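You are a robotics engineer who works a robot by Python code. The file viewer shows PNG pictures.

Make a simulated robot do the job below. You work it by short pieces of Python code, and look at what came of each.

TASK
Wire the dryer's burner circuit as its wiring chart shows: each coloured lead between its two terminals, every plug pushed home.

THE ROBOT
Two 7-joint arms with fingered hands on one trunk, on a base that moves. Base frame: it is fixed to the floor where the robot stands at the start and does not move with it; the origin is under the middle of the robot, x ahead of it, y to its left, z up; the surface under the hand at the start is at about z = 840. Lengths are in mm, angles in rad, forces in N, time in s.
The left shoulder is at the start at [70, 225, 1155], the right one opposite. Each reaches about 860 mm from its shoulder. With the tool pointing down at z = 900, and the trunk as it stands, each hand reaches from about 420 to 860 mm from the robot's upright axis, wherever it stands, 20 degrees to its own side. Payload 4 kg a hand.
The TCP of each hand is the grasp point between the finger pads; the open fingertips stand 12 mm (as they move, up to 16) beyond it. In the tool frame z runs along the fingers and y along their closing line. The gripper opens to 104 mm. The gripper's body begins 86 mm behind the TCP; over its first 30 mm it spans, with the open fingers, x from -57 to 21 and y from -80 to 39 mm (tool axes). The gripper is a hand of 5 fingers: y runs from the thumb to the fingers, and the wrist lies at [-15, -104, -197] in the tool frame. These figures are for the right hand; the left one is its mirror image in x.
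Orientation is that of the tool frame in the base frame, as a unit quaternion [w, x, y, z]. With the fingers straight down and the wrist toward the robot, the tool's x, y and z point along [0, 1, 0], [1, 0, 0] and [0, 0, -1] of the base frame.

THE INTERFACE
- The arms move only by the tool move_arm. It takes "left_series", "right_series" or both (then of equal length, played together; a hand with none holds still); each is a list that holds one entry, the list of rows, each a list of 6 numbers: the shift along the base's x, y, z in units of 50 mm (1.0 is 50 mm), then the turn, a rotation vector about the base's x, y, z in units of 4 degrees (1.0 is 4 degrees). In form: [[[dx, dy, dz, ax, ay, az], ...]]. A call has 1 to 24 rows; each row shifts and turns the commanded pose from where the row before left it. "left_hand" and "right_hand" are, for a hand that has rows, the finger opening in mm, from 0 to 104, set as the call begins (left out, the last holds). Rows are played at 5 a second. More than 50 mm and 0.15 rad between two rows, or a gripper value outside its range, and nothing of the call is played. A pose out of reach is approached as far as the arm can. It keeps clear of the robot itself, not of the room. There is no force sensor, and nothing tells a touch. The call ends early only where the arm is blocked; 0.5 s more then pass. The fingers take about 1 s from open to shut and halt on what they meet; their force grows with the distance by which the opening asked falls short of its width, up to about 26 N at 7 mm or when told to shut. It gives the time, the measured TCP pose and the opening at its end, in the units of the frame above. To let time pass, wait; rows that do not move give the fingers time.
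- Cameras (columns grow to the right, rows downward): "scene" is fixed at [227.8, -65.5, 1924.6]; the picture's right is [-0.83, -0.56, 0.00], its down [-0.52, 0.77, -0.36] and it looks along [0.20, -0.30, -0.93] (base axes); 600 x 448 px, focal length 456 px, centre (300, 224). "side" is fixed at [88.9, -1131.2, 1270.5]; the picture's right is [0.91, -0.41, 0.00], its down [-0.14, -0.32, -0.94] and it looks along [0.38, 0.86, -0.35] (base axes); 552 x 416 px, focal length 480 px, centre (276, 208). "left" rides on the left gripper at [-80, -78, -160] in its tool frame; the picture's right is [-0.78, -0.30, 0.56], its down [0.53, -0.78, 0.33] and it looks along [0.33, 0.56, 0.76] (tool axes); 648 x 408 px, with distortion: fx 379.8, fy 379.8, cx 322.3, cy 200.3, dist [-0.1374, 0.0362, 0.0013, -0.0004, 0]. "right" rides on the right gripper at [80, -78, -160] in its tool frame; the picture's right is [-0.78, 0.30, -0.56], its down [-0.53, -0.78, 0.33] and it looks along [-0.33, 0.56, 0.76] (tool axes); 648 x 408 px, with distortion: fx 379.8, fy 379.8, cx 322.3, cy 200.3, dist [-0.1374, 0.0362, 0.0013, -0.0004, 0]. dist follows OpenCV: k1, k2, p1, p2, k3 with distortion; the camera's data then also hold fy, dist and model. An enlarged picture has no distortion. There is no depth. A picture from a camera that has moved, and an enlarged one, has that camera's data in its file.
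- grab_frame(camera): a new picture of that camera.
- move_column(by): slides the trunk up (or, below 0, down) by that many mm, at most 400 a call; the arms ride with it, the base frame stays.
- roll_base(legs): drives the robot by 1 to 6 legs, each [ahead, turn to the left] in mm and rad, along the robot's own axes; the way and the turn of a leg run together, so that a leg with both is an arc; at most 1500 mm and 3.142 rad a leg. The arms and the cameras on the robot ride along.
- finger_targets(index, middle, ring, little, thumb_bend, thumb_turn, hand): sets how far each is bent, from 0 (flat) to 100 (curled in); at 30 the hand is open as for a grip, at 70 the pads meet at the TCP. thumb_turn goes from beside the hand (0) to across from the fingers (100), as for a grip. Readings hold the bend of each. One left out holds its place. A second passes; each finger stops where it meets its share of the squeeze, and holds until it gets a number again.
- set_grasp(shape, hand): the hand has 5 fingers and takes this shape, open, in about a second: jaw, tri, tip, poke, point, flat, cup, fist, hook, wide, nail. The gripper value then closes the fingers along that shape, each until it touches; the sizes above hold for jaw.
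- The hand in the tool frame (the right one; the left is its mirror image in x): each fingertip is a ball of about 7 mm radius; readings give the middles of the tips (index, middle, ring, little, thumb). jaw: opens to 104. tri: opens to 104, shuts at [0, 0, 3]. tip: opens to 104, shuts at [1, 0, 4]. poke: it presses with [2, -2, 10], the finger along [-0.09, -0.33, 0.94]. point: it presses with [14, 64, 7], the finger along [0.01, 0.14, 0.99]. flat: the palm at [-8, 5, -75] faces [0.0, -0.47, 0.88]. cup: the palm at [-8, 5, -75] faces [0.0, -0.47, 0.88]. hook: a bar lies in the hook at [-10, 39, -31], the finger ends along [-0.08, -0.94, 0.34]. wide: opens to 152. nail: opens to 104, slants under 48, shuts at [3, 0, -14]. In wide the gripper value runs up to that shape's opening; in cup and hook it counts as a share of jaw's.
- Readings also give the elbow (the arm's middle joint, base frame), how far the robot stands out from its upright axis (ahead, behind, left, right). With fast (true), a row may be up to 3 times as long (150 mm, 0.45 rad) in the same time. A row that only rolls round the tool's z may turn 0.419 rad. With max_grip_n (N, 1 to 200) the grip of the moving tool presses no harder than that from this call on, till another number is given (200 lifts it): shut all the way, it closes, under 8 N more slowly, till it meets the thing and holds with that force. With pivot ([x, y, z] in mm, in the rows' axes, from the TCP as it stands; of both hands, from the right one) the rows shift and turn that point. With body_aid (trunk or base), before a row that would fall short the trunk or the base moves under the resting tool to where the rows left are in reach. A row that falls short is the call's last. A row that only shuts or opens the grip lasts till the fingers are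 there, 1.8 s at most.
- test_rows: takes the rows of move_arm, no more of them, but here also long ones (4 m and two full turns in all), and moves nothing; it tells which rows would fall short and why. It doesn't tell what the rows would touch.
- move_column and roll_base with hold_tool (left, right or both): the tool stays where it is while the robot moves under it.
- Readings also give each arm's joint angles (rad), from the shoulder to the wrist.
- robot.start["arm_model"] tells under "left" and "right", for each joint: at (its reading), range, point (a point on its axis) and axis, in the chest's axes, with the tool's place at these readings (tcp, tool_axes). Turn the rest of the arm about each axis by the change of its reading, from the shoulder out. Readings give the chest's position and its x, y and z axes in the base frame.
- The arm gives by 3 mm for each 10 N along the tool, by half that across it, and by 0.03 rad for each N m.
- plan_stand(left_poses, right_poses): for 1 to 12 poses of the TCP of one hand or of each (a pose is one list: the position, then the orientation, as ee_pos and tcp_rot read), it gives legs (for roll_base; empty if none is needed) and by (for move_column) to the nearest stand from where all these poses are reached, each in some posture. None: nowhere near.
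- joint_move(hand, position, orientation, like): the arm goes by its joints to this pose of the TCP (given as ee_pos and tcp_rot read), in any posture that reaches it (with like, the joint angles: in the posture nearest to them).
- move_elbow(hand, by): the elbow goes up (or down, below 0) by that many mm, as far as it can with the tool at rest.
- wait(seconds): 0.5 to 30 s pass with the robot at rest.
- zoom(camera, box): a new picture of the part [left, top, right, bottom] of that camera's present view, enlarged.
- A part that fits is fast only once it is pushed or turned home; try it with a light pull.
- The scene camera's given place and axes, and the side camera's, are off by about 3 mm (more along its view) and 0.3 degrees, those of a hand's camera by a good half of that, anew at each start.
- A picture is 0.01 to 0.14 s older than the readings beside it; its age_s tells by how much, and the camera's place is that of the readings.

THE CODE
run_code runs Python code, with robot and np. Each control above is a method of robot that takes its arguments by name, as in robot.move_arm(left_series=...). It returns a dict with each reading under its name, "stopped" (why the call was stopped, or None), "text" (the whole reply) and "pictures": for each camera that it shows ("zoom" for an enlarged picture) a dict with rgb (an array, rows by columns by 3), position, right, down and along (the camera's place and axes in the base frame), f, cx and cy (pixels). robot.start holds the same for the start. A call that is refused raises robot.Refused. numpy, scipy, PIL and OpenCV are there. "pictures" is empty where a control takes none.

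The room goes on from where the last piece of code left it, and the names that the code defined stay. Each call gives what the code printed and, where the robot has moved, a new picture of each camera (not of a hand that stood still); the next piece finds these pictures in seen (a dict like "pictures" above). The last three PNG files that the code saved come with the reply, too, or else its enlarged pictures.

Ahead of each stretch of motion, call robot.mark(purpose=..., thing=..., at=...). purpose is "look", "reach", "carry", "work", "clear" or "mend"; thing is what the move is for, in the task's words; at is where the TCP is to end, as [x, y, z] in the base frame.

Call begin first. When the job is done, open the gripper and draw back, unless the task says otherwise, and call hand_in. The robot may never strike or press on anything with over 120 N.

Request:
begin()

```text
The code runs in /workdir/runs/start0.
time_s: 0.0
left_ee_pos: [610.8, -1.7, 1164.5]
left_tcp_rot: [0.0, 0.707, 0.708, 0.0]
left_finger_gap: 103.7
left_shape: jaw
left_bend: [30.0, 30.0, 30.0, 30.0, 30.0, 97.0]
left_fingertips: [[-6.0, 57.8, 3.1], [10.6, 58.7, 4.7], [28.5, 60.0, -0.2], [43.5, 57.3, -19.2], [0.2, -59.9, 2.2]]
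left_joint angles: [1.464, -0.044, -0.654, 1.34, 0.483, -2.011, 0.728]
left_elbow: [402.0, 197.2, 1136.3]
right_ee_pos: [392.9, -467.4, 1123.3]
right_tcp_rot: [-0.001, 0.706, 0.708, 0.0]
right_finger_gap: 103.6
right_shape: jaw
right_bend: [30.0, 30.0, 30.0, 30.0, 30.0, 97.0]
right_fingertips: [[5.7, 58.7, 2.9], [-10.4, 59.1, 4.1], [-29.1, 59.2, -0.5], [-42.8, 57.2, -18.9], [0.1, -59.7, 2.3]]
right_joint angles: [0.185, 1.295, 0.654, 2.016, 1.419, -1.833, 0.278]
right_elbow: [101.1, -547.6, 1081.2]
trunk travel left (down, up): [-650.0, 290.0]
robot x, y, heading: [4.5, -2.3, -0.0]
stands out: [687.0, 270.0, 308.0, 614.0]
chest position: [0.5, -0.3, 1156.0]
chest axes: [[1.0, 0.0, -0.0002], [0.0, 1.0, 0.0002], [0.0002, -0.0002, 1.0]]
at 0 s; pictures: scene, right, left, side
```

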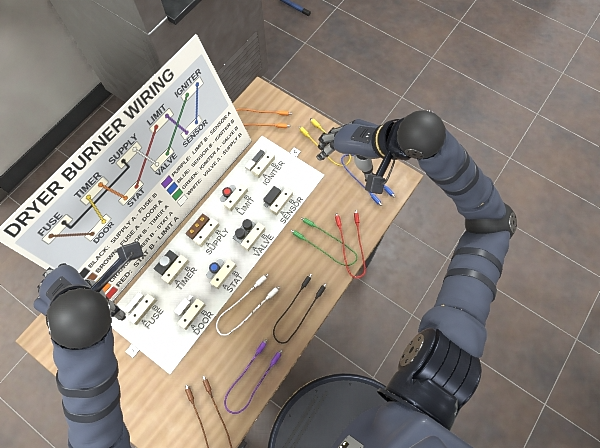

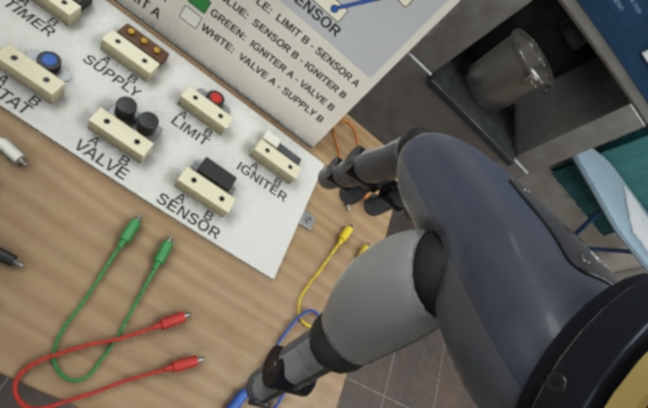

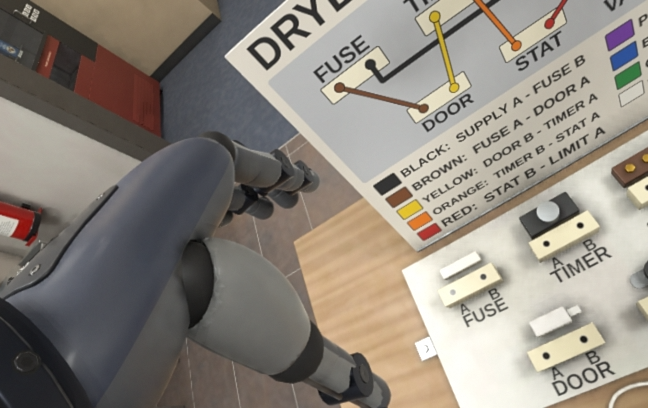

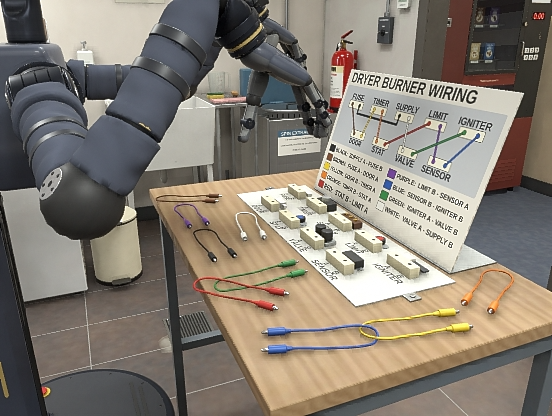

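```python
import numpy as np, json
from PIL import Image
print(robot.start.keys())
for k,v in robot.start.items():
    if k not in ('pictures','text'): print(k, v)
for c,p in robot.start['pictures'].items():
    print(c,{k:(v if k!='rgb' else v.shape) for k,v in p.items()})
r=robot.zoom(camera='side',box=[310,60,530,225]); Image.fromarray(r['pictures']['zoom']['rgb']).save('a.png')
print(r['text'])
print({k:(v if k!='rgb' else v.shape) for k,v in r['pictures']['zoom'].items()})
r=robot.zoom(camera='scene',box=[0,30,260,300]); Image.fromarray(r['pictures']['zoom']['rgb']).save('b.png')
r=robot.zoom(camera='scene',box=[100,130,340,380]); Image.fromarray(r['pictures']['zoom']['rgb']).save('c.png')
```

```text
dict_keys(['stopped', 'text', 'time_s', 'left_ee_pos', 'left_tcp_rot', 'left_finger_gap', 'left_shape', 'left_bend', 'left_fingertips', 'left_joint angles', 'left_elbow', 'right_ee_pos', 'right_tcp_rot', 'right_finger_gap', 'right_shape', 'right_bend', 'right_fingertips', 'right_joint angles', 'right_elbow', 'trunk travel left (down, up)', 'robot x, y, heading', 'stands out', 'chest position', 'chest axes', 'pictures', 'arm_model'])
stopped None
time_s 0.0
left_ee_pos [610.8, -1.7, 1164.5]
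left_tcp_rot [0.0, 0.707, 0.708, 0.0]
left_finger_gap 103.7
left_shape jaw
left_bend [30.0, 30.0, 30.0, 30.0, 30.0, 97.0]
left_fingertips [[-6.0, 57.8, 3.1], [10.6, 58.7, 4.7], [28.5, 60.0, -0.2], [43.5, 57.3, -19.2], [0.2, -59.9, 2.2]]
left_joint angles [1.464, -0.044, -0.654, 1.34, 0.483, -2.011, 0.728]
left_elbow [402.0, 197.2, 1136.3]
right_ee_pos [392.9, -467.4, 1123.3]
right_tcp_rot [-0.001, 0.706, 0.708, 0.0]
right_finger_gap 103.6
right_shape jaw
right_bend [30.0, 30.0, 30.0, 30.0, 30.0, 97.0]
right_fingertips [[5.7, 58.7, 2.9], [-10.4, 59.1, 4.1], [-29.1, 59.2, -0.5], [-42.8, 57.2, -18.9], [0.1, -59.7, 2.3]]
right_joint angles [0.185, 1.295, 0.654, 2.016, 1.419, -1.833, 0.278]
right_elbow [101.1, -547.6, 1081.2]
trunk travel left (down, up) [-650.0, 290.0]
robot x, y, heading [4.5, -2.3, -0.0]
stands out [687.0, 270.0, 308.0, 614.0]
chest position [0.5, -0.3, 1156.0]
chest axes [[1.0, 0.0, -0.0002], [0.0, 1.0, 0.0002], [0.0002, -0.0002, 1.0]]
arm_model {'left': {'at': [1.46381, -0.04416, -0.65397, 1.33954, 0.48258, -2.0101, 0.72728], 'range': [[-1.15192, 2.96706], [-0.40143, 2.56563], [-2.56563, 2.56563], [0.03491, 2.51327], [-2.86234, 2.86234], [-2.00713, 2.00713], [-3.00197, 3.00197]], 'point': [[69.8, 155.2, 0.0], [69.8, 225.2, 0.0], [168.1, 220.9, -10.5], [398.8, 198.5, -19.3], [446.0, 140.8, 49.1], [505.9, 14.0, 206.5], [539.0, 14.0, 162.5]], 'axis': [[0.0, -1.0, 0.0002], [0.1067, 0.0002, 0.9943], [-0.9933, 0.0442, 0.1066], [-0.0997, -0.7931, -0.6009], [-0.284, 0.6015, -0.7467], [-0.5309, -0.7471, -0.3999], [-0.6018, 0.0002, 0.7986]], 'slides': [False, False, False, False, False, False, False], 'tcp': [610.3, -1.1, 9.2], 'tool_axes': [[0.0, 1.0, -0.0002], [1.0, 0.0, 0.0], [0.0, -0.0002, -1.0]]}, 'right': {'at': [0.18431, 1.29451, 0.65397, 2.01638, 1.41878,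 -1.83242, 0.27733], 'range': [[-1.15192, 2.96706], [-0.40143, 2.56563], [-2.56563, 2.56563], [0.03491, 2.51327], [-2.86234, 2.86234], [-2.00713, 2.00713], [-3.00197, 3.00197]], 'point': [[69.8, -154.8, 0.1], [69.8, -224.8, 0.1], [74.8, -320.0, -26.4], [99.8, -545.6, -73.9], [164.6, -538.1, 3.5], [288.0, -482.2, 165.0], [321.1, -482.2, 121.1]], 'axis': [[0.0, -1.0, 0.0002], [-0.983, 0.0, -0.1835], [0.0501, -0.9621, -0.268], [-0.7382, -0.2164, 0.639], [0.5855, 0.2649, 0.7661], [0.2195, -0.9616, 0.1648], [0.6023, 0.0007, -0.7983]], 'slides': [False, False, False, False, False, False, False], 'tcp': [392.5, -467.1, -32.2], 'tool_axes': [[-0.001, 1.0, 0.0001], [1.0, 0.001, 0.0006], [0.0006, 0.0001, -1.0]]}}
scene {'position': array([ 227.8,  -65.5, 1924.6]), 'right': array([-0.8287, -0.5596,  0.    ]), 'down': array([-0.5223,  0.7734, -0.3592]), 'along': array([ 0.201 , -0.2977, -0.9332]), 'f': 455.9, 'cx': 300.0, 'cy': 224.0, 'age_s': 0.109, 'rgb': (448, 600, 3)}
right {'position': array([ 315.9, -387.8, 1280.1]), 'right': array([ 0.2983, -0.7756,  0.5562]), 'down': array([-0.7768, -0.5359, -0.3307]), 'along': array([ 0.5546, -0.3334, -0.7624]), 'f': 379.8, 'cx': 322.3, 'cy': 200.3, 'fy': 379.8, 'dist': array([-0.1374,  0.0362,  0.0013, -0.0004,  0.    ]), 'model': 'radial', 'age_s': 0.088, 'rgb': (408, 648, 3)}
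left {'position': array([ 532.1,  -81.3, 1324. ]), 'right': array([-0.2966, -0.7759, -0.5568]), 'down': array([-0.7774,  0.5348, -0.3311]), 'along': array([ 0.5546,  0.3346, -0.7618]), 'f': 379.8, 'cx': 322.3, 'cy': 200.3, 'fy': 379.8, 'dist': array([-0.1374,  0.0362,  0.0013, -0.0004,  0.    ]), 'model': 'radial', 'age_s': 0.1, 'rgb': (408, 648, 3)}
side {'position': array([   88.9, -1131.2,  1270.5]), 'right': array([ 0.9138, -0.4062,  0.    ]), 'down': array([-0.1421, -0.3196, -0.9368]), 'along': array([ 0.3805,  0.8561, -0.3497]), 'f': 480.0, 'cx': 276.0, 'cy': 208.0, 'age_s': 0.111, 'rgb': (416, 552, 3)}
2.51 times; it has an f, cx and cy of its own
{'position': array([   88.9, -1131.2,  1270.5]), 'right': array([ 0.9138, -0.4062,  0.    ]), 'down': array([-0.1421, -0.3196, -0.9368]), 'along': array([ 0.3805,  0.8561, -0.3497]), 'f': 1204.3, 'cx': -85.3, 'cy': 372.3, 'age_s': 0.111, 'rgb': (416, 552, 3)}
at 0 s; pictures: a.png, b.png, c.png
```

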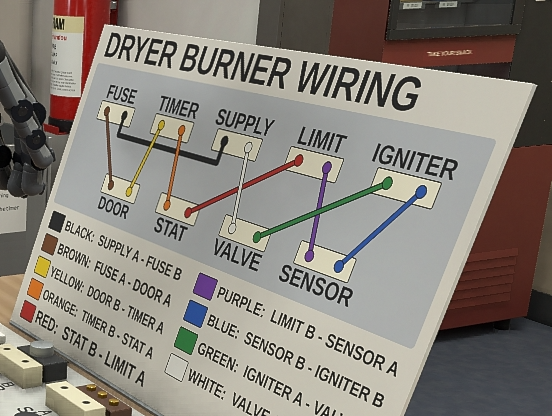

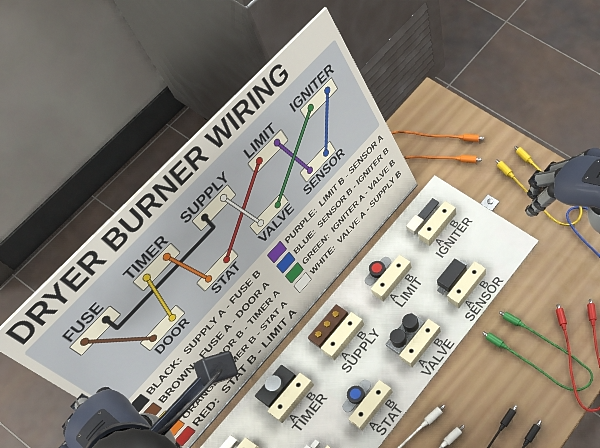

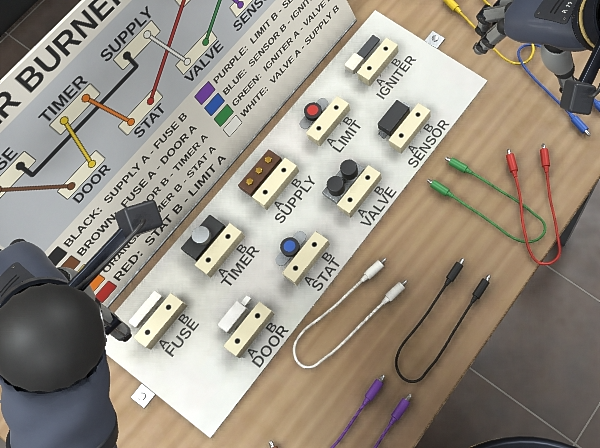

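```python
import cv2
def Z(cam,box,name=None):
    r=robot.zoom(camera=cam,box=list(box)); p=r['pictures']['zoom']
    if name: Image.fromarray(p['rgb']).save(name)
    return p
def ray(p,u,v):
    if 'dist' in p and p.get('dist') is not None:
        K=np.array([[p['f'],0,p['cx']],[0,p.get('fy',p['f']),p['cy']],[0,0,1]])
        x,y=cv2.undistortPoints(np.array([[[u,v]]],float),K,np.array(p['dist']))[0,0]
    else:
        x=(u-p['cx'])/p['f'];y=(v-p['cy'])/p['f']
    d=x*np.array(p['right'])+y*np.array(p['down'])+np.array(p['along'])
    return np.array(p['position'],float),d/np.linalg.norm(d)
def onz(p,u,v,z):
    o,d=ray(p,u,v); return o+d*(z-o[2])/d[2]
def proj(p,X):
    X=np.asarray(X,float)-p['position']
    x=X@p['right']/(X@p['along']);y=X@p['down']/(X@p['along'])
    if 'dist' in p and p.get('dist') is not None:
        k1,k2,p1,p2,k3=p['dist'];r2=x*x+y*y;s=1+k1*r2+k2*r2*r2
        x,y=x*s+2*p1*x*y+p2*(r2+2*x*x),y*s+p1*(r2+2*y*y)+2*p2*x*y
    return np.array([p['cx']+p['f']*x,p['cy']+p['f']*y]).T
def tri(rays):
    A=np.zeros((3,3));b=np.zeros(3)
    for o,d in rays:
        M=np.eye(3)-np.outer(d,d);A+=M;b+=M@o
    X=np.linalg.solve(A,b)
    return X,[round(float(np.linalg.norm(np.cross(X-o,d))),2) for o,d in rays]
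np.set_printoptions(precision=2,suppress=True,linewidth=160)
P={}
P['s1']=Z('scene',[235,260,335,335],'a.png')
P['d1']=Z('side',[225,225,317,294],'b.png')
P['r1']=Z('right',[90,200,252,302],'c.png')
```

```text
at 0 s; pictures: a.png, b.png, c.png
```

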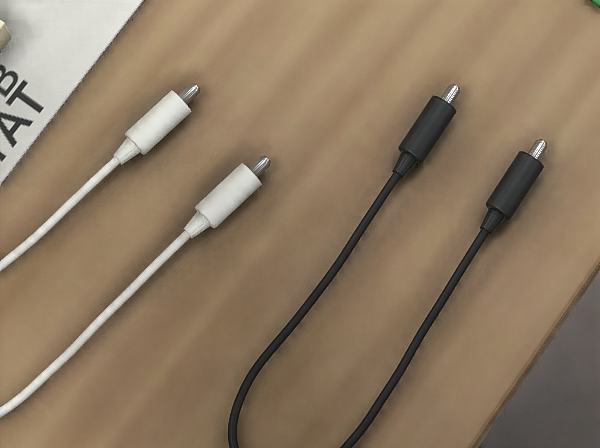

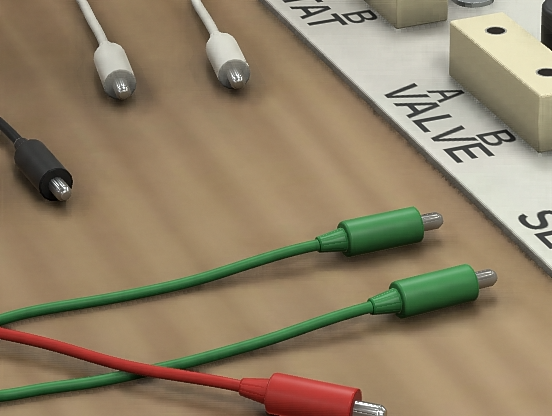

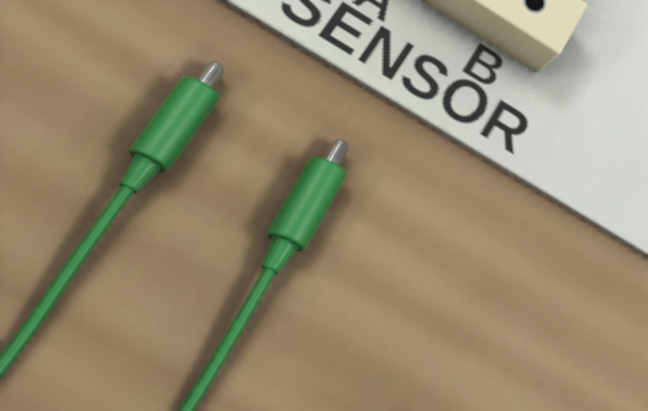

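```python
def tiles(cam,x0,y0,x1,y1,w):
    W,H={'scene':(600,448),'side':(552,416),'left':(648,408),'right':(648,408)}[cam]
    h=w*H/W; out=[]
    for y in np.arange(y0,y1,h*0.9):
        for x in np.arange(x0,x1,w*0.9):
            xx=min(x,W-w);yy=min(y,H-h)
            out.append(Z(cam,[int(xx),int(yy),int(xx+w),int(yy+h)]))
    return out
def ortho(ts,z,xr,yr,s):
    # rows: x descending ; cols: y descending
    xs=np.arange(xr[1],xr[0],-1/s); ys=np.arange(yr[1],yr[0],-1/s)
    Xg,Yg=np.meshgrid(xs,ys,indexing='ij')
    pts=np.stack([Xg.ravel(),Yg.ravel(),np.full(Xg.size,z)],1)
    out=np.zeros(Xg.shape+(3,),np.uint8); best=np.zeros(Xg.shape)
    for p in ts:
        uv=proj(p,pts).reshape(Xg.shape+(2,)).astype(np.float32)
        H,W=p['rgb'].shape[:2]
        m=np.minimum(np.minimum(uv[...,0],W-1-uv[...,0]),np.minimum(uv[...,1],H-1-uv[...,1]))
        k=m>best
        if k.any():
            im=cv2.remap(p['rgb'],uv[...,0]-0.5,uv[...,1]-0.5,cv2.INTER_LINEAR)
            out[k]=im[k];best[k]=m[k]
    return out
def grid(im,xr,yr,s,step=50):
    im=im.copy()
    for x in range(int(np.ceil(xr[0]/step)*step),int(xr[1]),step):
        r=int((xr[1]-x)*s); cv2.line(im,(0,r),(12,r),(255,255,0),1); cv2.putText(im,str(x),(14,r+4),0,0.4,(255,255,0),1)
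        for y in range(int(np.ceil(yr[0]/step)*step),int(yr[1]),step):
            c=int((yr[1]-y)*s); cv2.drawMarker(im,(c,r),(0,255,255),0,5,1)
    for y in range(int(np.ceil(yr[0]/step)*step),int(yr[1]),step):
        c=int((yr[1]-y)*s); cv2.putText(im,str(y),(c-15,12),0,0.4,(255,255,0),1)
    return im
TS0=tiles('scene',60,70,430,448,120)
print(len(TS0))
xr=(200,900);yr=(-750,350);s=1.3
Image.fromarray(grid(ortho(TS0,845,xr,yr,s),xr,yr,s)).save('a.png')
```

```text
20
at 0 s; pictures: a.png
```

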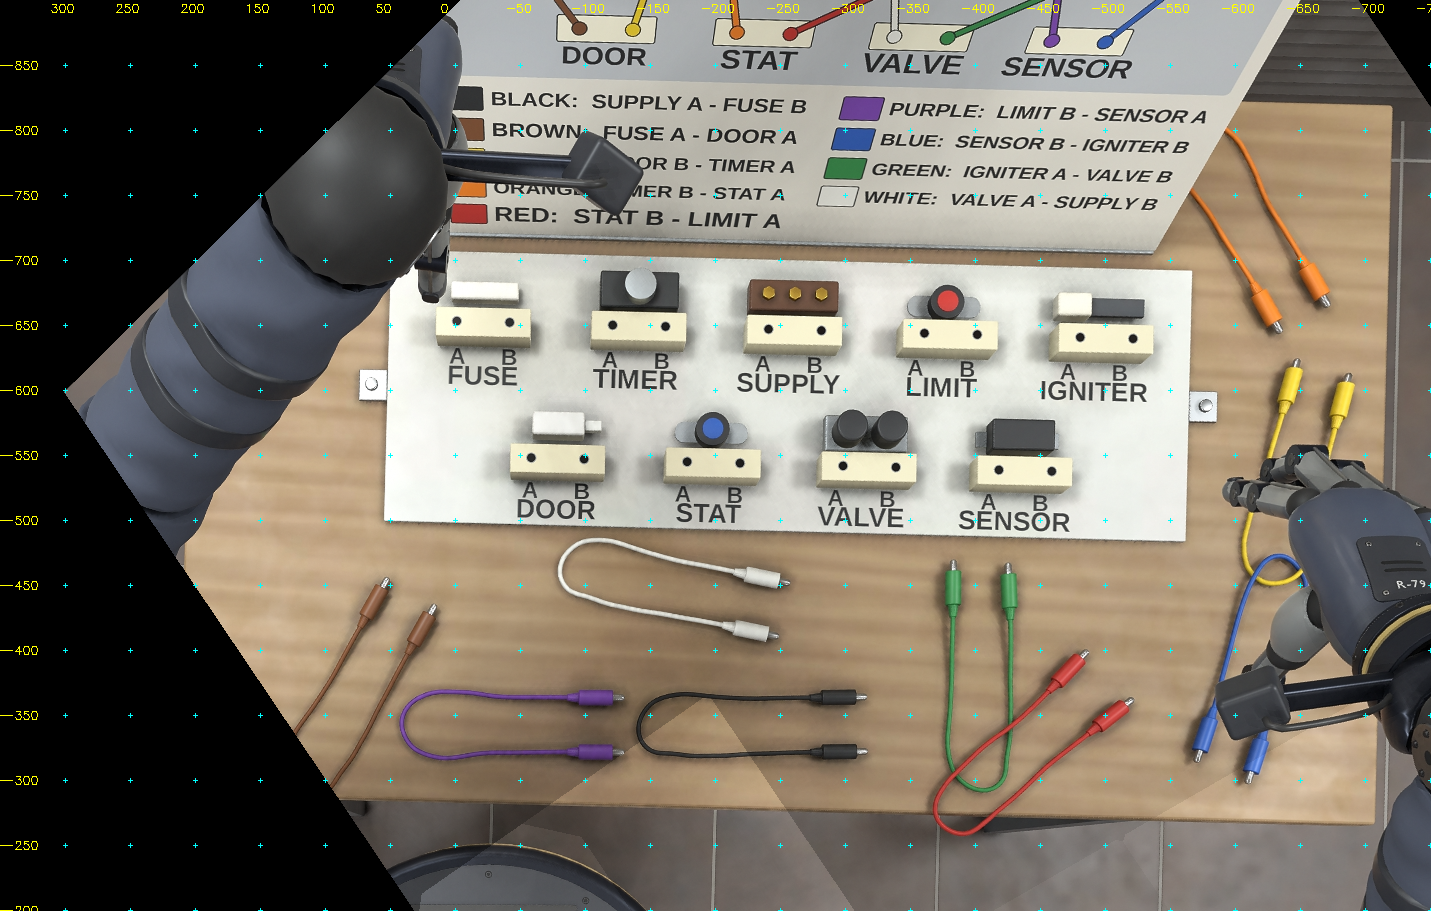

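```python
P['h1']=Z('side',[190,0,380,143],'a.png')
P['d2']=Z('side',[300,205,420,295],'b.png')
P['r2']=Z('right',[150,120,310,221],'c.png')
```

```text
at 0 s; pictures: a.png, b.png, c.png
```

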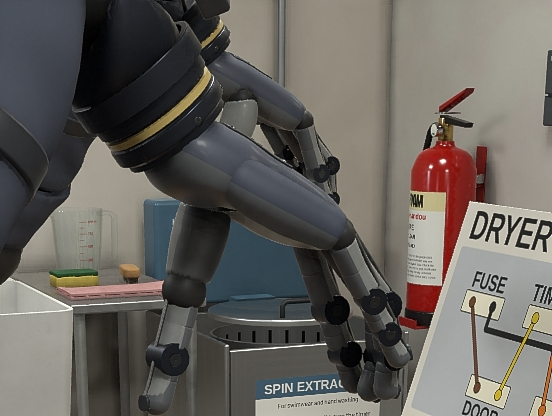

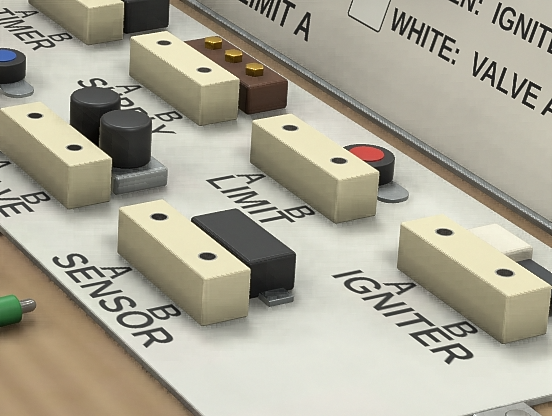

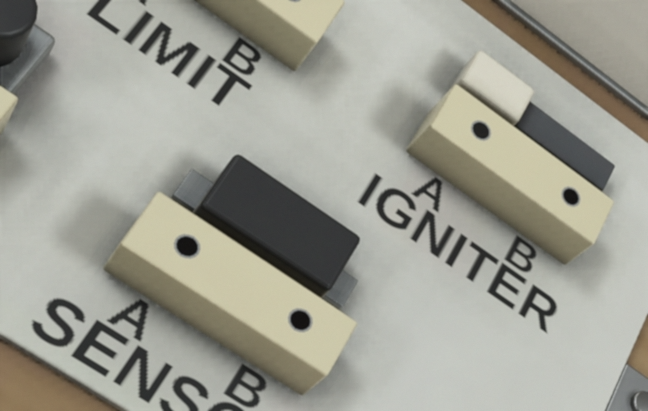

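```python
from scipy import ndimage as ndi
from scipy.spatial.transform import Rotation as Rot
from scipy.optimize import least_squares
SZ={'scene':(600,448),'side':(552,416),'left':(648,408),'right':(648,408)}
opx={'FUSE A':(457,321),'FUSE B':(509,322),'TIMER A':(612,325),'TIMER B':(665,326),'SUPPLY A':(768,329),'SUPPLY B':(821,330),'LIMIT A':(924,333),'LIMIT B':(977,335),'IGNITER A':(1080,337),'IGNITER B':(1133,339),
'DOOR A':(531,457),'DOOR B':(584,459),'STAT A':(687,462),'STAT B':(740,463),'VALVE A':(843,466),'VALVE B':(896,467),'SENSOR A':(999,470),'SENSOR B':(1052,471)}
CAM0=robot.start['pictures']
S0={}
for k,(c,r) in opx.items():
    X=np.array([900-r/1.3,350-c/1.3,845]); o=CAM0['scene']['position']
    S0[k]=o+(X-o)*(o[2]-868)/(o[2]-845)
def zat(cam,X,full,mag=6,name=None):
    W,H=SZ[cam]; u,v=proj(full,X); w=W/mag;h=H/mag
    l=np.clip(u-w/2,0,W-w);t=np.clip(v-h/2,0,H-h)
    return Z(cam,[int(round(l)),int(round(t)),int(round(l))+int(round(w)),int(round(t))+int(round(h))],name)
def hole(p,X,rad):
    g=p['rgb'].astype(float).mean(2); u,v=proj(p,X)
    m=g<75
    lab,n=ndi.label(m); best=None
    d=np.linalg.norm(X-p['position']); rp=3*p['f']/d
    for i in range(1,n+1):
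        k=lab==i; a=k.sum()
        if a<0.15*np.pi*rp*rp or a>1.8*np.pi*rp*rp: continue
        ring=ndi.binary_dilation(k,iterations=int(rp*0.9)+2)&~ndi.binary_dilation(k,iterations=int(rp*0.5)+1)
        if np.percentile(g[ring],10)<130: continue
        kk=ndi.binary_dilation(k,iterations=2); w=np.clip(130-g,0,70)*kk
        cy,cx=ndi.center_of_mass(w); e=np.hypot(cx+.5-u,cy+.5-v)
        if e<rad*p['f']/d and (best is None or e<best[0]): best=(e,cx+.5,cy+.5,a)
    return best
OBS=[]
for cam in ['scene','side','left','right']:
    W,H=SZ[cam]
    for k,X in S0.items():
        u,v=proj(CAM0[cam],X)
        if not(5<u<W-5 and 5<v<H-5) or (X-CAM0[cam]['position'])@CAM0[cam]['along']<50: continue
        if np.degrees(np.arccos((X-CAM0[cam]['position'])@CAM0[cam]['along']/np.linalg.norm(X-CAM0[cam]['position'])))>48: continue
        p=zat(cam,X,CAM0[cam],6 if cam in('scene','side') else 4)
        b=hole(p,X,10)
        if b: OBS.append((cam,k,ray(p,b[1],b[2]),b[3]*(np.linalg.norm(X-p['position'])/p['f'])**2))
for k in S0:
    rs=[(c,r,a) for c,kk,r,a in OBS if kk==k]
    if len(rs)>1:
        X,e=tri([r for c,r,a in rs]); print(k,X,[(c,round(a,1)) for c,r,a in rs],e)
    else: print(k,len(rs))
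```

```text
FUSE A [644.    -2.13 867.02] [('scene', np.float64(37.1)), ('side', np.float64(8.8))] [0.73, 0.73]
FUSE B [643.01 -41.98 867.08] [('scene', np.float64(36.0)), ('side', np.float64(9.0))] [0.65, 0.65]
TIMER A [ 642.35 -117.07  865.9 ] [('scene', np.float64(34.4)), ('side', np.float64(8.8)), ('left', np.float64(49.4))] [2.83, 0.3, 2.71]
TIMER B [ 640.16 -159.51  867.2 ] [('scene', np.float64(33.5)), ('side', np.float64(10.0))] [0.4, 0.4]
SUPPLY A [ 638.39 -235.23  867.64] [('scene', np.float64(31.2)), ('side', np.float64(9.7)), ('right', np.float64(39.8))] [1.94, 1.32, 2.74]
SUPPLY B [ 637.53 -274.85  867.45] [('scene', np.float64(31.0)), ('side', np.float64(9.6)), ('right', np.float64(34.9))] [2.13, 1.32, 2.93]
LIMIT A [ 635.95 -352.11  867.16] [('scene', np.float64(29.5)), ('side', np.float64(11.8)), ('right', np.float64(28.6))] [2.57, 1.27, 3.3]
LIMIT B [ 635.16 -391.79  866.95] [('scene', np.float64(30.3)), ('side', np.float64(12.2)), ('right', np.float64(25.4))] [2.79, 1.23, 3.46]
IGNITER A [ 633.6  -469.25  866.38] [('scene', np.float64(28.2)), ('side', np.float64(14.1)), ('right', np.float64(22.7))] [3.17, 1.17, 3.73]
IGNITER B [ 632.81 -509.03  866.16] [('scene', np.float64(27.3)), ('side', np.float64(15.0)), ('right', np.float64(21.4))] [3.34, 1.15, 3.83]
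DOOR A [541.26 -58.31 866.72] [('scene', np.float64(35.4)), ('side', np.float64(9.1))] [0.56, 0.56]
DOOR B [540.27 -98.16 866.79] [('scene', np.float64(35.1)), ('side', np.float64(9.2))] [0.49, 0.49]
STAT A [ 538.4  -175.84  866.85] [('scene', np.float64(33.5)), ('side', np.float64(10.3))] [0.34, 0.34]
STAT B [ 537.46 -215.7   866.84] [('scene', np.float64(32.0)), ('side', np.float64(11.1))] [0.25, 0.25]
VALVE A [ 536.06 -291.1   867.29] [('scene', np.float64(30.5)), ('side', np.float64(12.0)), ('right', np.float64(39.4))] [2.3, 1.41, 3.07]
VALVE B [ 535.25 -330.71  867.02] [('scene', np.float64(30.2)), ('side', np.float64(12.5)), ('right', np.float64(35.1))] [2.55, 1.35, 3.24]
SENSOR A [ 533.62 -408.09  866.53] [('scene', np.float64(29.5)), ('side', np.float64(13.1)), ('right', np.float64(30.1))] [2.99, 1.17, 3.51]
SENSOR B [ 532.81 -447.83  866.28] [('scene', np.float64(28.5)), ('side', np.float64(13.7)), ('right', np.float64(28.0))] [3.21, 1.07, 3.64]
at 0 s; pictures: 082_zoom.png, 083_zoom.png, 084_zoom.png
```

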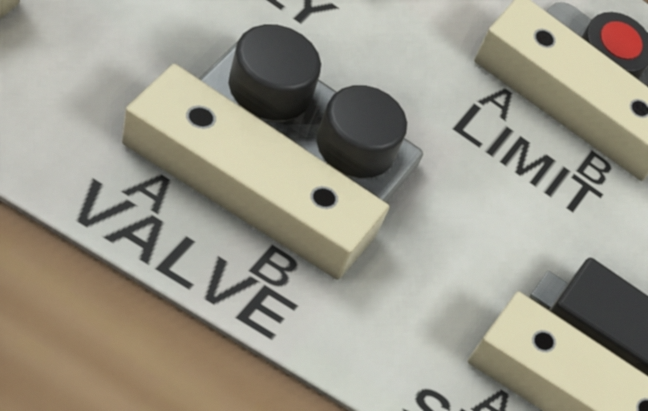

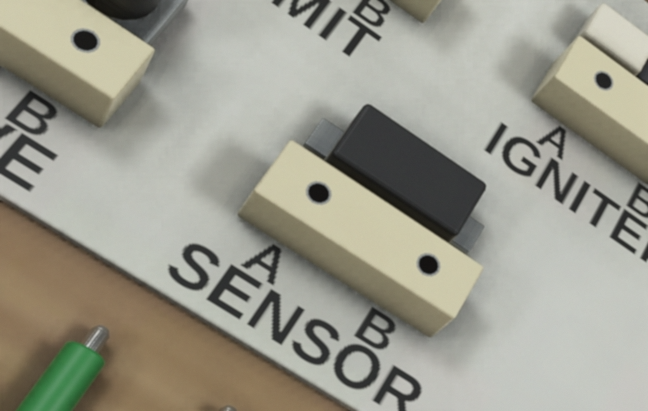

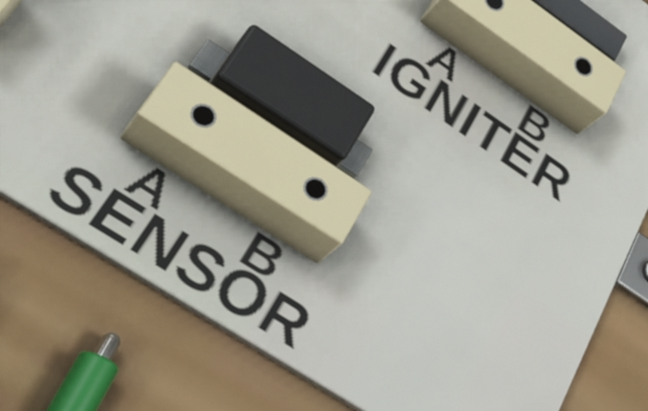

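```python
import time
names=list(S0)
def layout(q):
    x0,y0,z0,a,pitch,dx,dy=q; out={}
    c,s=np.cos(a),np.sin(a)
    for i,n in enumerate(['FUSE','TIMER','SUPPLY','LIMIT','IGNITER']):
        for j,t in enumerate('AB'):
            u,v=0,-(i*pitch+40*j); out[n+' '+t]=np.array([x0+c*u-s*v,y0+s*u+c*v,z0])
    for i,n in enumerate(['DOOR','STAT','VALVE','SENSOR']):
        for j,t in enumerate('AB'):
            u,v=-dx,-(dy+i*pitch+40*j); out[n+' '+t]=np.array([x0+c*u-s*v,y0+s*u+c*v,z0])
    return out
cams=['scene','side','left','right']
OBS=[o for o in OBS]
def res(q):
    L=layout(q[:7]); r=[]
    for i,c in enumerate(cams):
        e=q[7+6*i:13+6*i]; k=1 if i<2 else 0.6
        r+=list(e[:3]/(3*k))+list(e[3:]/(0.3*k))
    for c,k,(o,d),a in OBS:
        e=q[7+6*cams.index(c):13+6*cams.index(c)]
        dd=Rot.from_rotvec(np.radians(e[3:])).apply(d)
        r+=list(np.cross(L[k]-o-e[:3],dd)/0.15)
    return np.array(r)
sol=least_squares(res,np.r_[644,-2,867,-0.02,117.5,104,54,np.zeros(24)])
print(sol.x[:7],np.degrees(sol.x[3])); print(sol.x[7:].reshape(4,6)); print(np.abs(sol.fun[24:]).max()*.15, np.std(sol.fun[24:])*.15)
print(np.sqrt(np.diag(np.linalg.inv(sol.jac.T@sol.jac)))[:7])
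SOCK=layout(sol.x[:7]); LAY=sol.x[:7].copy()
CERR={c:sol.x[7+6*i:13+6*i].copy() for i,c in enumerate(cams)}
for k in SOCK: print(k,SOCK[k])
print([m for m in dir(robot) if not m.startswith('_')])
```

```text
[647.68   3.23 863.14  -0.02 117.95 101.93  59.  ] -1.3543353742419038
[[ 0.37  4.06  0.01  0.01 -0.06  0.15]
 [ 0.33  1.07 -1.55  0.03  0.1  -0.12]
 [ 0.77 -0.04  0.19 -0.   -0.07  0.  ]
 [-1.02 -1.81  0.36 -0.1  -0.08  0.06]]
0.059133849354225276 0.0198720982751433
[1.62 1.43 1.56 0.   0.14 0.15 0.12]
FUSE A [647.68   3.23 863.14]
FUSE B [646.74 -36.76 863.14]
TIMER A [ 644.89 -114.69  863.14]
TIMER B [ 643.95 -154.68  863.14]
SUPPLY A [ 642.11 -232.61  863.14]
SUPPLY B [ 641.16 -272.6   863.14]
LIMIT A [ 639.32 -350.53  863.14]
LIMIT B [ 638.37 -390.52  863.14]
IGNITER A [ 636.53 -468.45  863.14]
IGNITER B [ 635.59 -508.44  863.14]
DOOR A [544.39 -53.35 863.14]
DOOR B [543.44 -93.34 863.14]
STAT A [ 541.6  -171.27  863.14]
STAT B [ 540.66 -211.26  863.14]
VALVE A [ 538.81 -289.19  863.14]
VALVE B [ 537.87 -329.18  863.14]
SENSOR A [ 536.03 -407.11  863.14]
SENSOR B [ 535.08 -447.1   863.14]
['Refused', 'start']
at 0 s; pictures: none, as the robot has not moved
```

```python
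def q2R(q): return Rot.from_quat([q[1],q[2],q[3],q[0]]).as_matrix()
def R2q(R):
    q=Rot.from_matrix(R).as_quat(); return [float(q[3]),float(q[0]),float(q[1]),float(q[2])]
# mount errors of the hand cameras, in their own axes
def axes(p): return np.stack([p['right'],p['down'],p['along']],1)
CE={}
for c in cams:
    A=axes(CAM0[c]); CE[c]=np.r_[A.T@CERR[c][:3],A.T@CERR[c][3:]]
def cor(p,cam):
    if p.get('cor'): return p
    q=dict(p); A=axes(p); U,_,Vt=np.linalg.svd(A); A=U@Vt
    e=CE[cam]; q['raw']=(np.array(p['position'],float),A.copy())
    q['position']=p['position']+A@e[:3]
    B=A@Rot.from_rotvec(np.radians(e[3:])).as_matrix()
    q['right'],q['down'],q['along']=B.T; q['cor']=True; q['cam']=cam
    return q
FULL={c:cor(CAM0[c],c) for c in cams}
def ZA(cam,X,mag=6,name=None): return cor(zat(cam,np.array(X,float),FULL[cam],mag,name),cam)
def up(p,k=2,box=None):
    im=p['rgb']
    return cv2.resize(im,None,fx=k,fy=k,interpolation=cv2.INTER_CUBIC)
X=[450,-380,843]
g=[ZA(c,X) for c in ['scene','side','right']]
def crop(p,X,mm=40,out=500):
    d=np.linalg.norm(np.array(X)-p['position']); h=mm*p['f']/d; u,v=proj(p,X); k=out/(2*h)
    M=np.array([[k,0,-k*(u-h)+0.5*k-0.5],[0,k,-k*(v-h)+0.5*k-0.5]])
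    q=dict(p); q['rgb']=cv2.warpAffine(p['rgb'],M,(out,out),flags=cv2.INTER_CUBIC)
    q['f']=p['f']*k;q['cx']=(p['cx']-(u-h))*k;q['cy']=(p['cy']-(v-h))*k
    return q
gc=[crop(p,X,32) for p in g]
Image.fromarray(np.hstack([p['rgb'] for p in gc])).save('a.png')
```

```text
at 0 s; pictures: a.png
```

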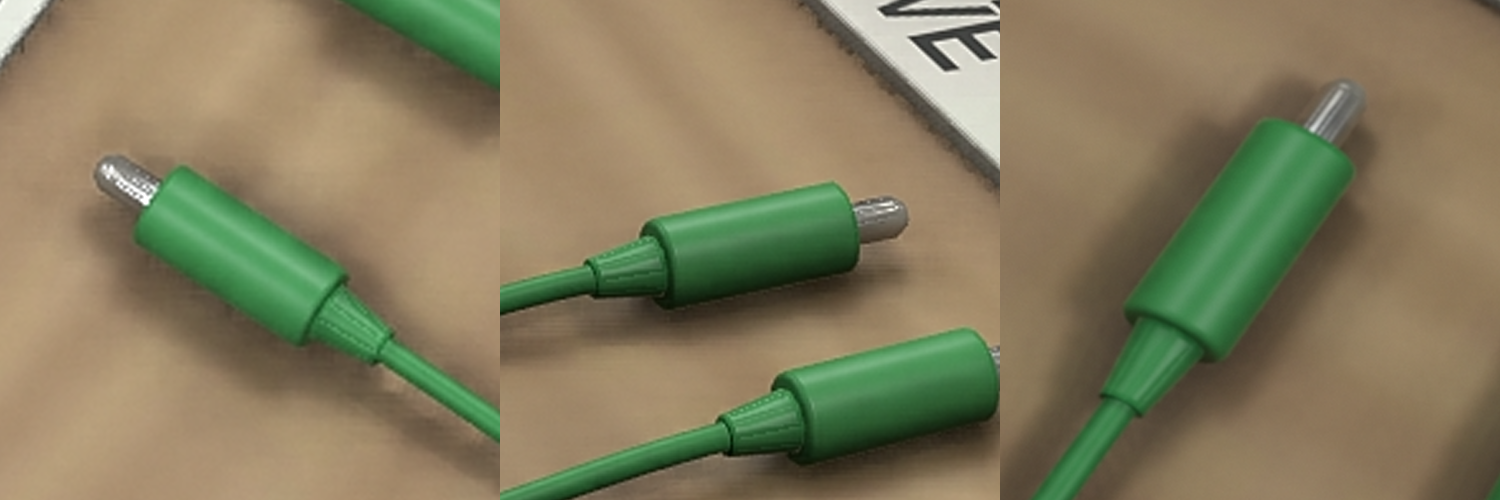

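```python
def T(ps,uvs): return tri([ray(p,*uv) for p,uv in zip(ps,uvs) if uv is not None])
tipc,e=T(gc,[(114,175),(392,214),(347,99)]); print('tip ball centre',tipc,e)
tail,e=T(gc,[(382,348),(94,277),(122,404)]); print('relief end',tail,e)
a=(tipc-tail);print(np.linalg.norm(a),a/np.linalg.norm(a))
# plug model: s measured from the body's centre toward the pin
DIM=dict(rb=6.0,hb=12.5,rp=2.5,lp=9.0,r1=4.0,r2=2.7,ls=9.0)
def basis(a):
    u=np.cross(a,[0,0,1.]) if abs(a[2])<0.9 else np.cross(a,[1.,0,0]); u/=np.linalg.norm(u); return u,np.cross(a,u)
def circ(c,a,r,n=48):
    u,v=basis(a); t=np.linspace(0,2*np.pi,n,endpoint=False); return c+r*(np.outer(np.cos(t),u)+np.outer(np.sin(t),v))
def plug_parts(c,a,D=None):
    D=D or DIM
    body=np.vstack([circ(c+a*D['hb'],a,D['rb']-.5),circ(c+a*(D['hb']-.6),a,D['rb']),circ(c-a*(D['hb']-.6),a,D['rb']),circ(c-a*D['hb'],a,D['rb']-.5)])
    pin=np.vstack([circ(c+a*D['hb'],a,D['rp'])]+[circ(c+a*(D['hb']+D['lp']-D['rp']+D['rp']*np.sin(t)),a,D['rp']*np.cos(t)+1e-3) for t in np.linspace(0,np.pi/2,6)])
    rel=np.vstack([circ(c-a*D['hb'],a,D['r1']),circ(c-a*(D['hb']+D['ls']),a,D['r2'])])
    return body,pin,rel
def overlay(p,c,a,col=(255,0,255),im=None):
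    im=p['rgb'].copy() if im is None else im
    for part in plug_parts(c,a):
        h=cv2.convexHull((proj(p,part)-.5).astype(np.float32))
        cv2.polylines(im,[np.round(h*16).astype(np.int32)],True,col,1,cv2.LINE_AA,4)
    return im
a=a/np.linalg.norm(a); c=tail+a*(DIM['hb']+DIM['ls'])
print(c)
Image.fromarray(np.hstack([overlay(p,c,a) for p in gc])).save('a.png')
```

```text
tip ball centre [ 470.51 -378.86  843.19] [0.41, 0.21, 0.23]
relief end [ 428.7  -378.53  842.94] [0.07, 0.2, 0.12]
41.812301131249214 [ 1.   -0.01  0.01]
[ 450.2  -378.7   843.07]
at 0 s; pictures: a.png
```

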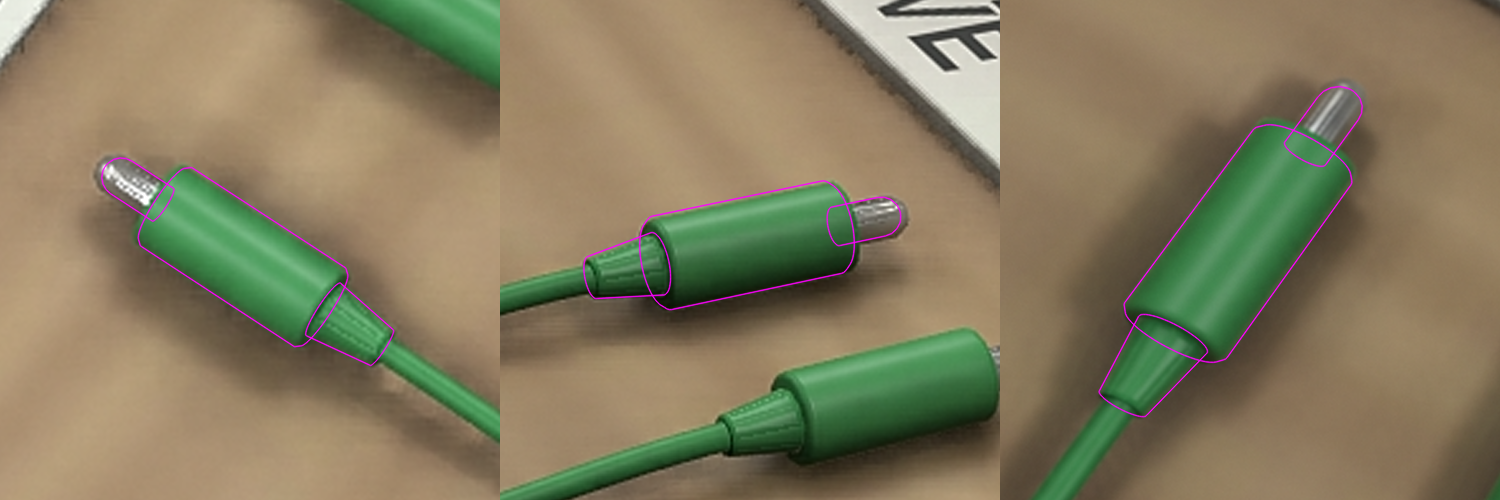

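```python
DIM=dict(rb=6.0,hb=13.0,rp=2.6,lp=9.3,r1=3.9,r2=2.6,ls=8.6)
def sil(p,c,a,step=1.0):
    """silhouette samples: 3D points, pixel, normal"""
    parts=plug_parts(c,a); uv=[proj(p,q) for q in parts]
    sc=p['f']/((c-p['position'])@p['along'])
    hull=[cv2.convexHull(u.astype(np.float32),returnPoints=False)[:,0] for u in uv]
    out=[]
    for j in range(3):
        h=hull[j]; U=uv[j][h]; Q=parts[j][h]; cen=U.mean(0)
        U2=np.vstack([U,U[:1]]);Q2=np.vstack([Q,Q[:1]])
        L=np.r_[0,np.cumsum(np.linalg.norm(np.diff(U2,axis=0),axis=1))]
        for t in np.arange(0,L[-1],step*sc*(0.6 if j==1 else 1)):
            i=min(np.searchsorted(L,t,side='right')-1,len(U)-1); f=(t-L[i])/max(L[i+1]-L[i],1e-9)
            u=U2[i]*(1-f)+U2[i+1]*f; X=Q2[i]*(1-f)+Q2[i+1]*f
            d=U2[i+1]-U2[i]; n=np.array([d[1],-d[0]])/max(np.linalg.norm(d),1e-9)
            if n@(u-cen)<0:n=-n
            if any(cv2.pointPolygonTest(uv[k][hull[k]].astype(np.float32),(float(u[0]),float(u[1])),True)>-0.3*sc for k in range(3) if k!=j and (k==0 or j==0)): continue
            out.append(np.r_[X,u,n,j])
    return np.array(out),sc
def fitplug(ps,c,a,sig=(2,2,2),sang=5,iters=3,zfix=None,seed=0,wts=None,prior=0.0):
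    rng=np.random.default_rng(seed); c=np.array(c,float);a=np.array(a,float);a/=np.linalg.norm(a)
    labs=[cv2.GaussianBlur(cv2.cvtColor(p['rgb'],cv2.COLOR_RGB2LAB).astype(np.float32)*np.array([0.6,1.2,1.2],np.float32),(0,0),0.8) for p in ps]
    ts=np.arange(-10,10.01,0.1)
    for it in range(iters):
        u,v=basis(a); Js=[];Gs=[]
        for n_,(p,lab) in enumerate(zip(ps,labs)):
            S,sc=sil(p,c,a); X=S[:,:3];U=S[:,3:5];N=S[:,5:7]
            pts=U[:,None,:]+N[:,None,:]*ts[None,:,None]*sc-.5
            pr=cv2.remap(lab,pts[...,0].astype(np.float32),pts[...,1].astype(np.float32),cv2.INTER_LINEAR,borderMode=cv2.BORDER_REPLICATE)
            gm=np.linalg.norm(ndi.gaussian_filter1d(pr,2.0,axis=1,order=1),axis=2)*5
            gm=gm/(gm+12)
            gm=gm-ndi.gaussian_filter1d(gm,12,axis=1)*0.8
            J=[]
            for k in range(5):
                dX=np.tile(np.eye(3)[k],(len(X),1)) if k<3 else np.cross([u,v][k-3],X-c)*np.pi/180
                J.append(((proj(p,X+dX*0.1)-proj(p,X))*N).sum(1)/0.1/sc)
            Js.append(np.array(J).T);Gs.append(gm*(1 if wts is None else wts[n_]))
        J=np.vstack(Js);G=np.vstack(Gs)
        sd=np.r_[sig,sang,sang].astype(float)*(1 if it==0 else 0.35)
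        if zfix is not None: sd[2]=1e-6; sd[3]=1e-6
        mu=np.zeros(5);C=np.diag(sd**2); sd0=sd.copy()
        for k in range(10):
            Gk=ndi.gaussian_filter1d(G,max(0.3,(4 if it==0 else 1.5)*0.7**k),axis=1)
            D=rng.multivariate_normal(mu,C,4000 if k<2 else 800)
            idx=np.clip(np.round((D@J.T+10)/0.1).astype(int),0,len(ts)-1)
            s_=Gk[np.arange(len(J))[None,:],idx].sum(1)-prior*((D/sd0)**2).sum(1)
            el=D[np.argsort(-s_)[:40]]; mu=el.mean(0); C=np.cov(el.T)*1.5+np.diag((sd0*0.01)**2)
        c=c+mu[:3]; a=Rot.from_rotvec(np.radians(mu[3]*u+mu[4]*v)).apply(a)
    return c,a,float(s_.max()/len(J))
c,a,s_=fitplug(gc,c,a); print(c,a,s_)
ZT=843.0
ppx={'brown1':((374,602),(386,580)),'brown2':((422,628),(434,605)),'purple1':((596,698),(623,698)),'purple2':((596,752),(623,753)),
'white1':((763,578),(789,583)),'white2':((751,631),(778,636)),'black1':((838,697),(866,697)),'black2':((840,751),(867,752)),
'green1':((953,589),(953,561)),'green2':((1009,591),(1008,563)),'red1':((1068,671),(1087,651)),'red2':((1110,717),(1133,699)),
'blue1':((1204,736),(1197,762)),'blue2':((1256,755),(1249,782)),'yellow1':((1290,386),(1298,359)),'yellow2':((1342,400),(1348,374)),
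'orange1':((1266,308),(1280,332)),'orange2':((1313,284),(1328,307))}
def o2w(cr):
    X=np.array([900-cr[1]/1.3,350-cr[0]/1.3,845]); u,v=proj(CAM0['scene'],X); return onz(FULL['scene'],u,v,ZT)
PL={};ims=[]
for k,(b,t) in ppx.items():
    c=o2w(b);a=o2w(t)-c;a/=np.linalg.norm(a)
    ps=[crop(ZA(cm,c),c,32,256) for cm in ['scene','side']]
    c,a,s_=fitplug(ps,c,a,(1,1,.7),3)
    PL[k]=(c,a); print(k,c,round(np.degrees(np.arctan2(a[1],a[0])),1),round(np.degrees(np.arcsin(a[2])),1),round(s_,2))
    ims.append(np.hstack([overlay(p,c,a) for p in ps]))
Image.fromarray(np.vstack([np.hstack(ims[i:i+3]) for i in range(0,18,3)])).save('a.png')
```

```text
[ 450.59 -378.65  842.94] [ 1.   -0.01 -0.  ] 0.28936925191365315
brown1 [438.57  67.74 842.65] -29.4 0.1 0.27
brown2 [417.98  31.07 842.75] -29.3 -0.2 0.27
purple1 [ 365.69 -103.21  842.6 ] -89.9 -1.0 0.27
purple2 [ 323.64 -103.14  842.8 ] -90.2 0.0 0.28
white1 [ 458.44 -231.04  842.98] -102.1 1.2 0.34
white2 [ 417.33 -222.8   843.1 ] -102.1 1.6 0.35
black1 [ 366.39 -290.32  842.7 ] -89.2 0.5 0.29
black2 [ 324.44 -291.04  842.7 ] -89.1 0.6 0.3
green1 [ 450.57 -378.67  842.9 ] -0.2 0.1 0.27
green2 [ 448.36 -421.79  842.88] 2.6 -0.1 0.27
red1 [ 386.95 -467.2   843.03] -43.6 -1.6 0.29
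red2 [ 352.29 -500.4   842.87] -51.8 -0.3 0.3
blue1 [ 337.86 -572.92  842.76] 161.3 -0.8 0.29
blue2 [ 321.44 -612.07  842.89] 161.6 -0.3 0.28
yellow1 [ 606.94 -638.02  842.72] -15.6 -0.1 0.32
yellow2 [ 595.87 -678.11  842.71] -14.5 -0.0 0.32
orange1 [ 667.35 -619.83  842.68] -151.7 -0.0 0.27
orange2 [ 687.77 -656.51  842.74] -151.3 0.4 0.28
at 0 s; pictures: a.png
```

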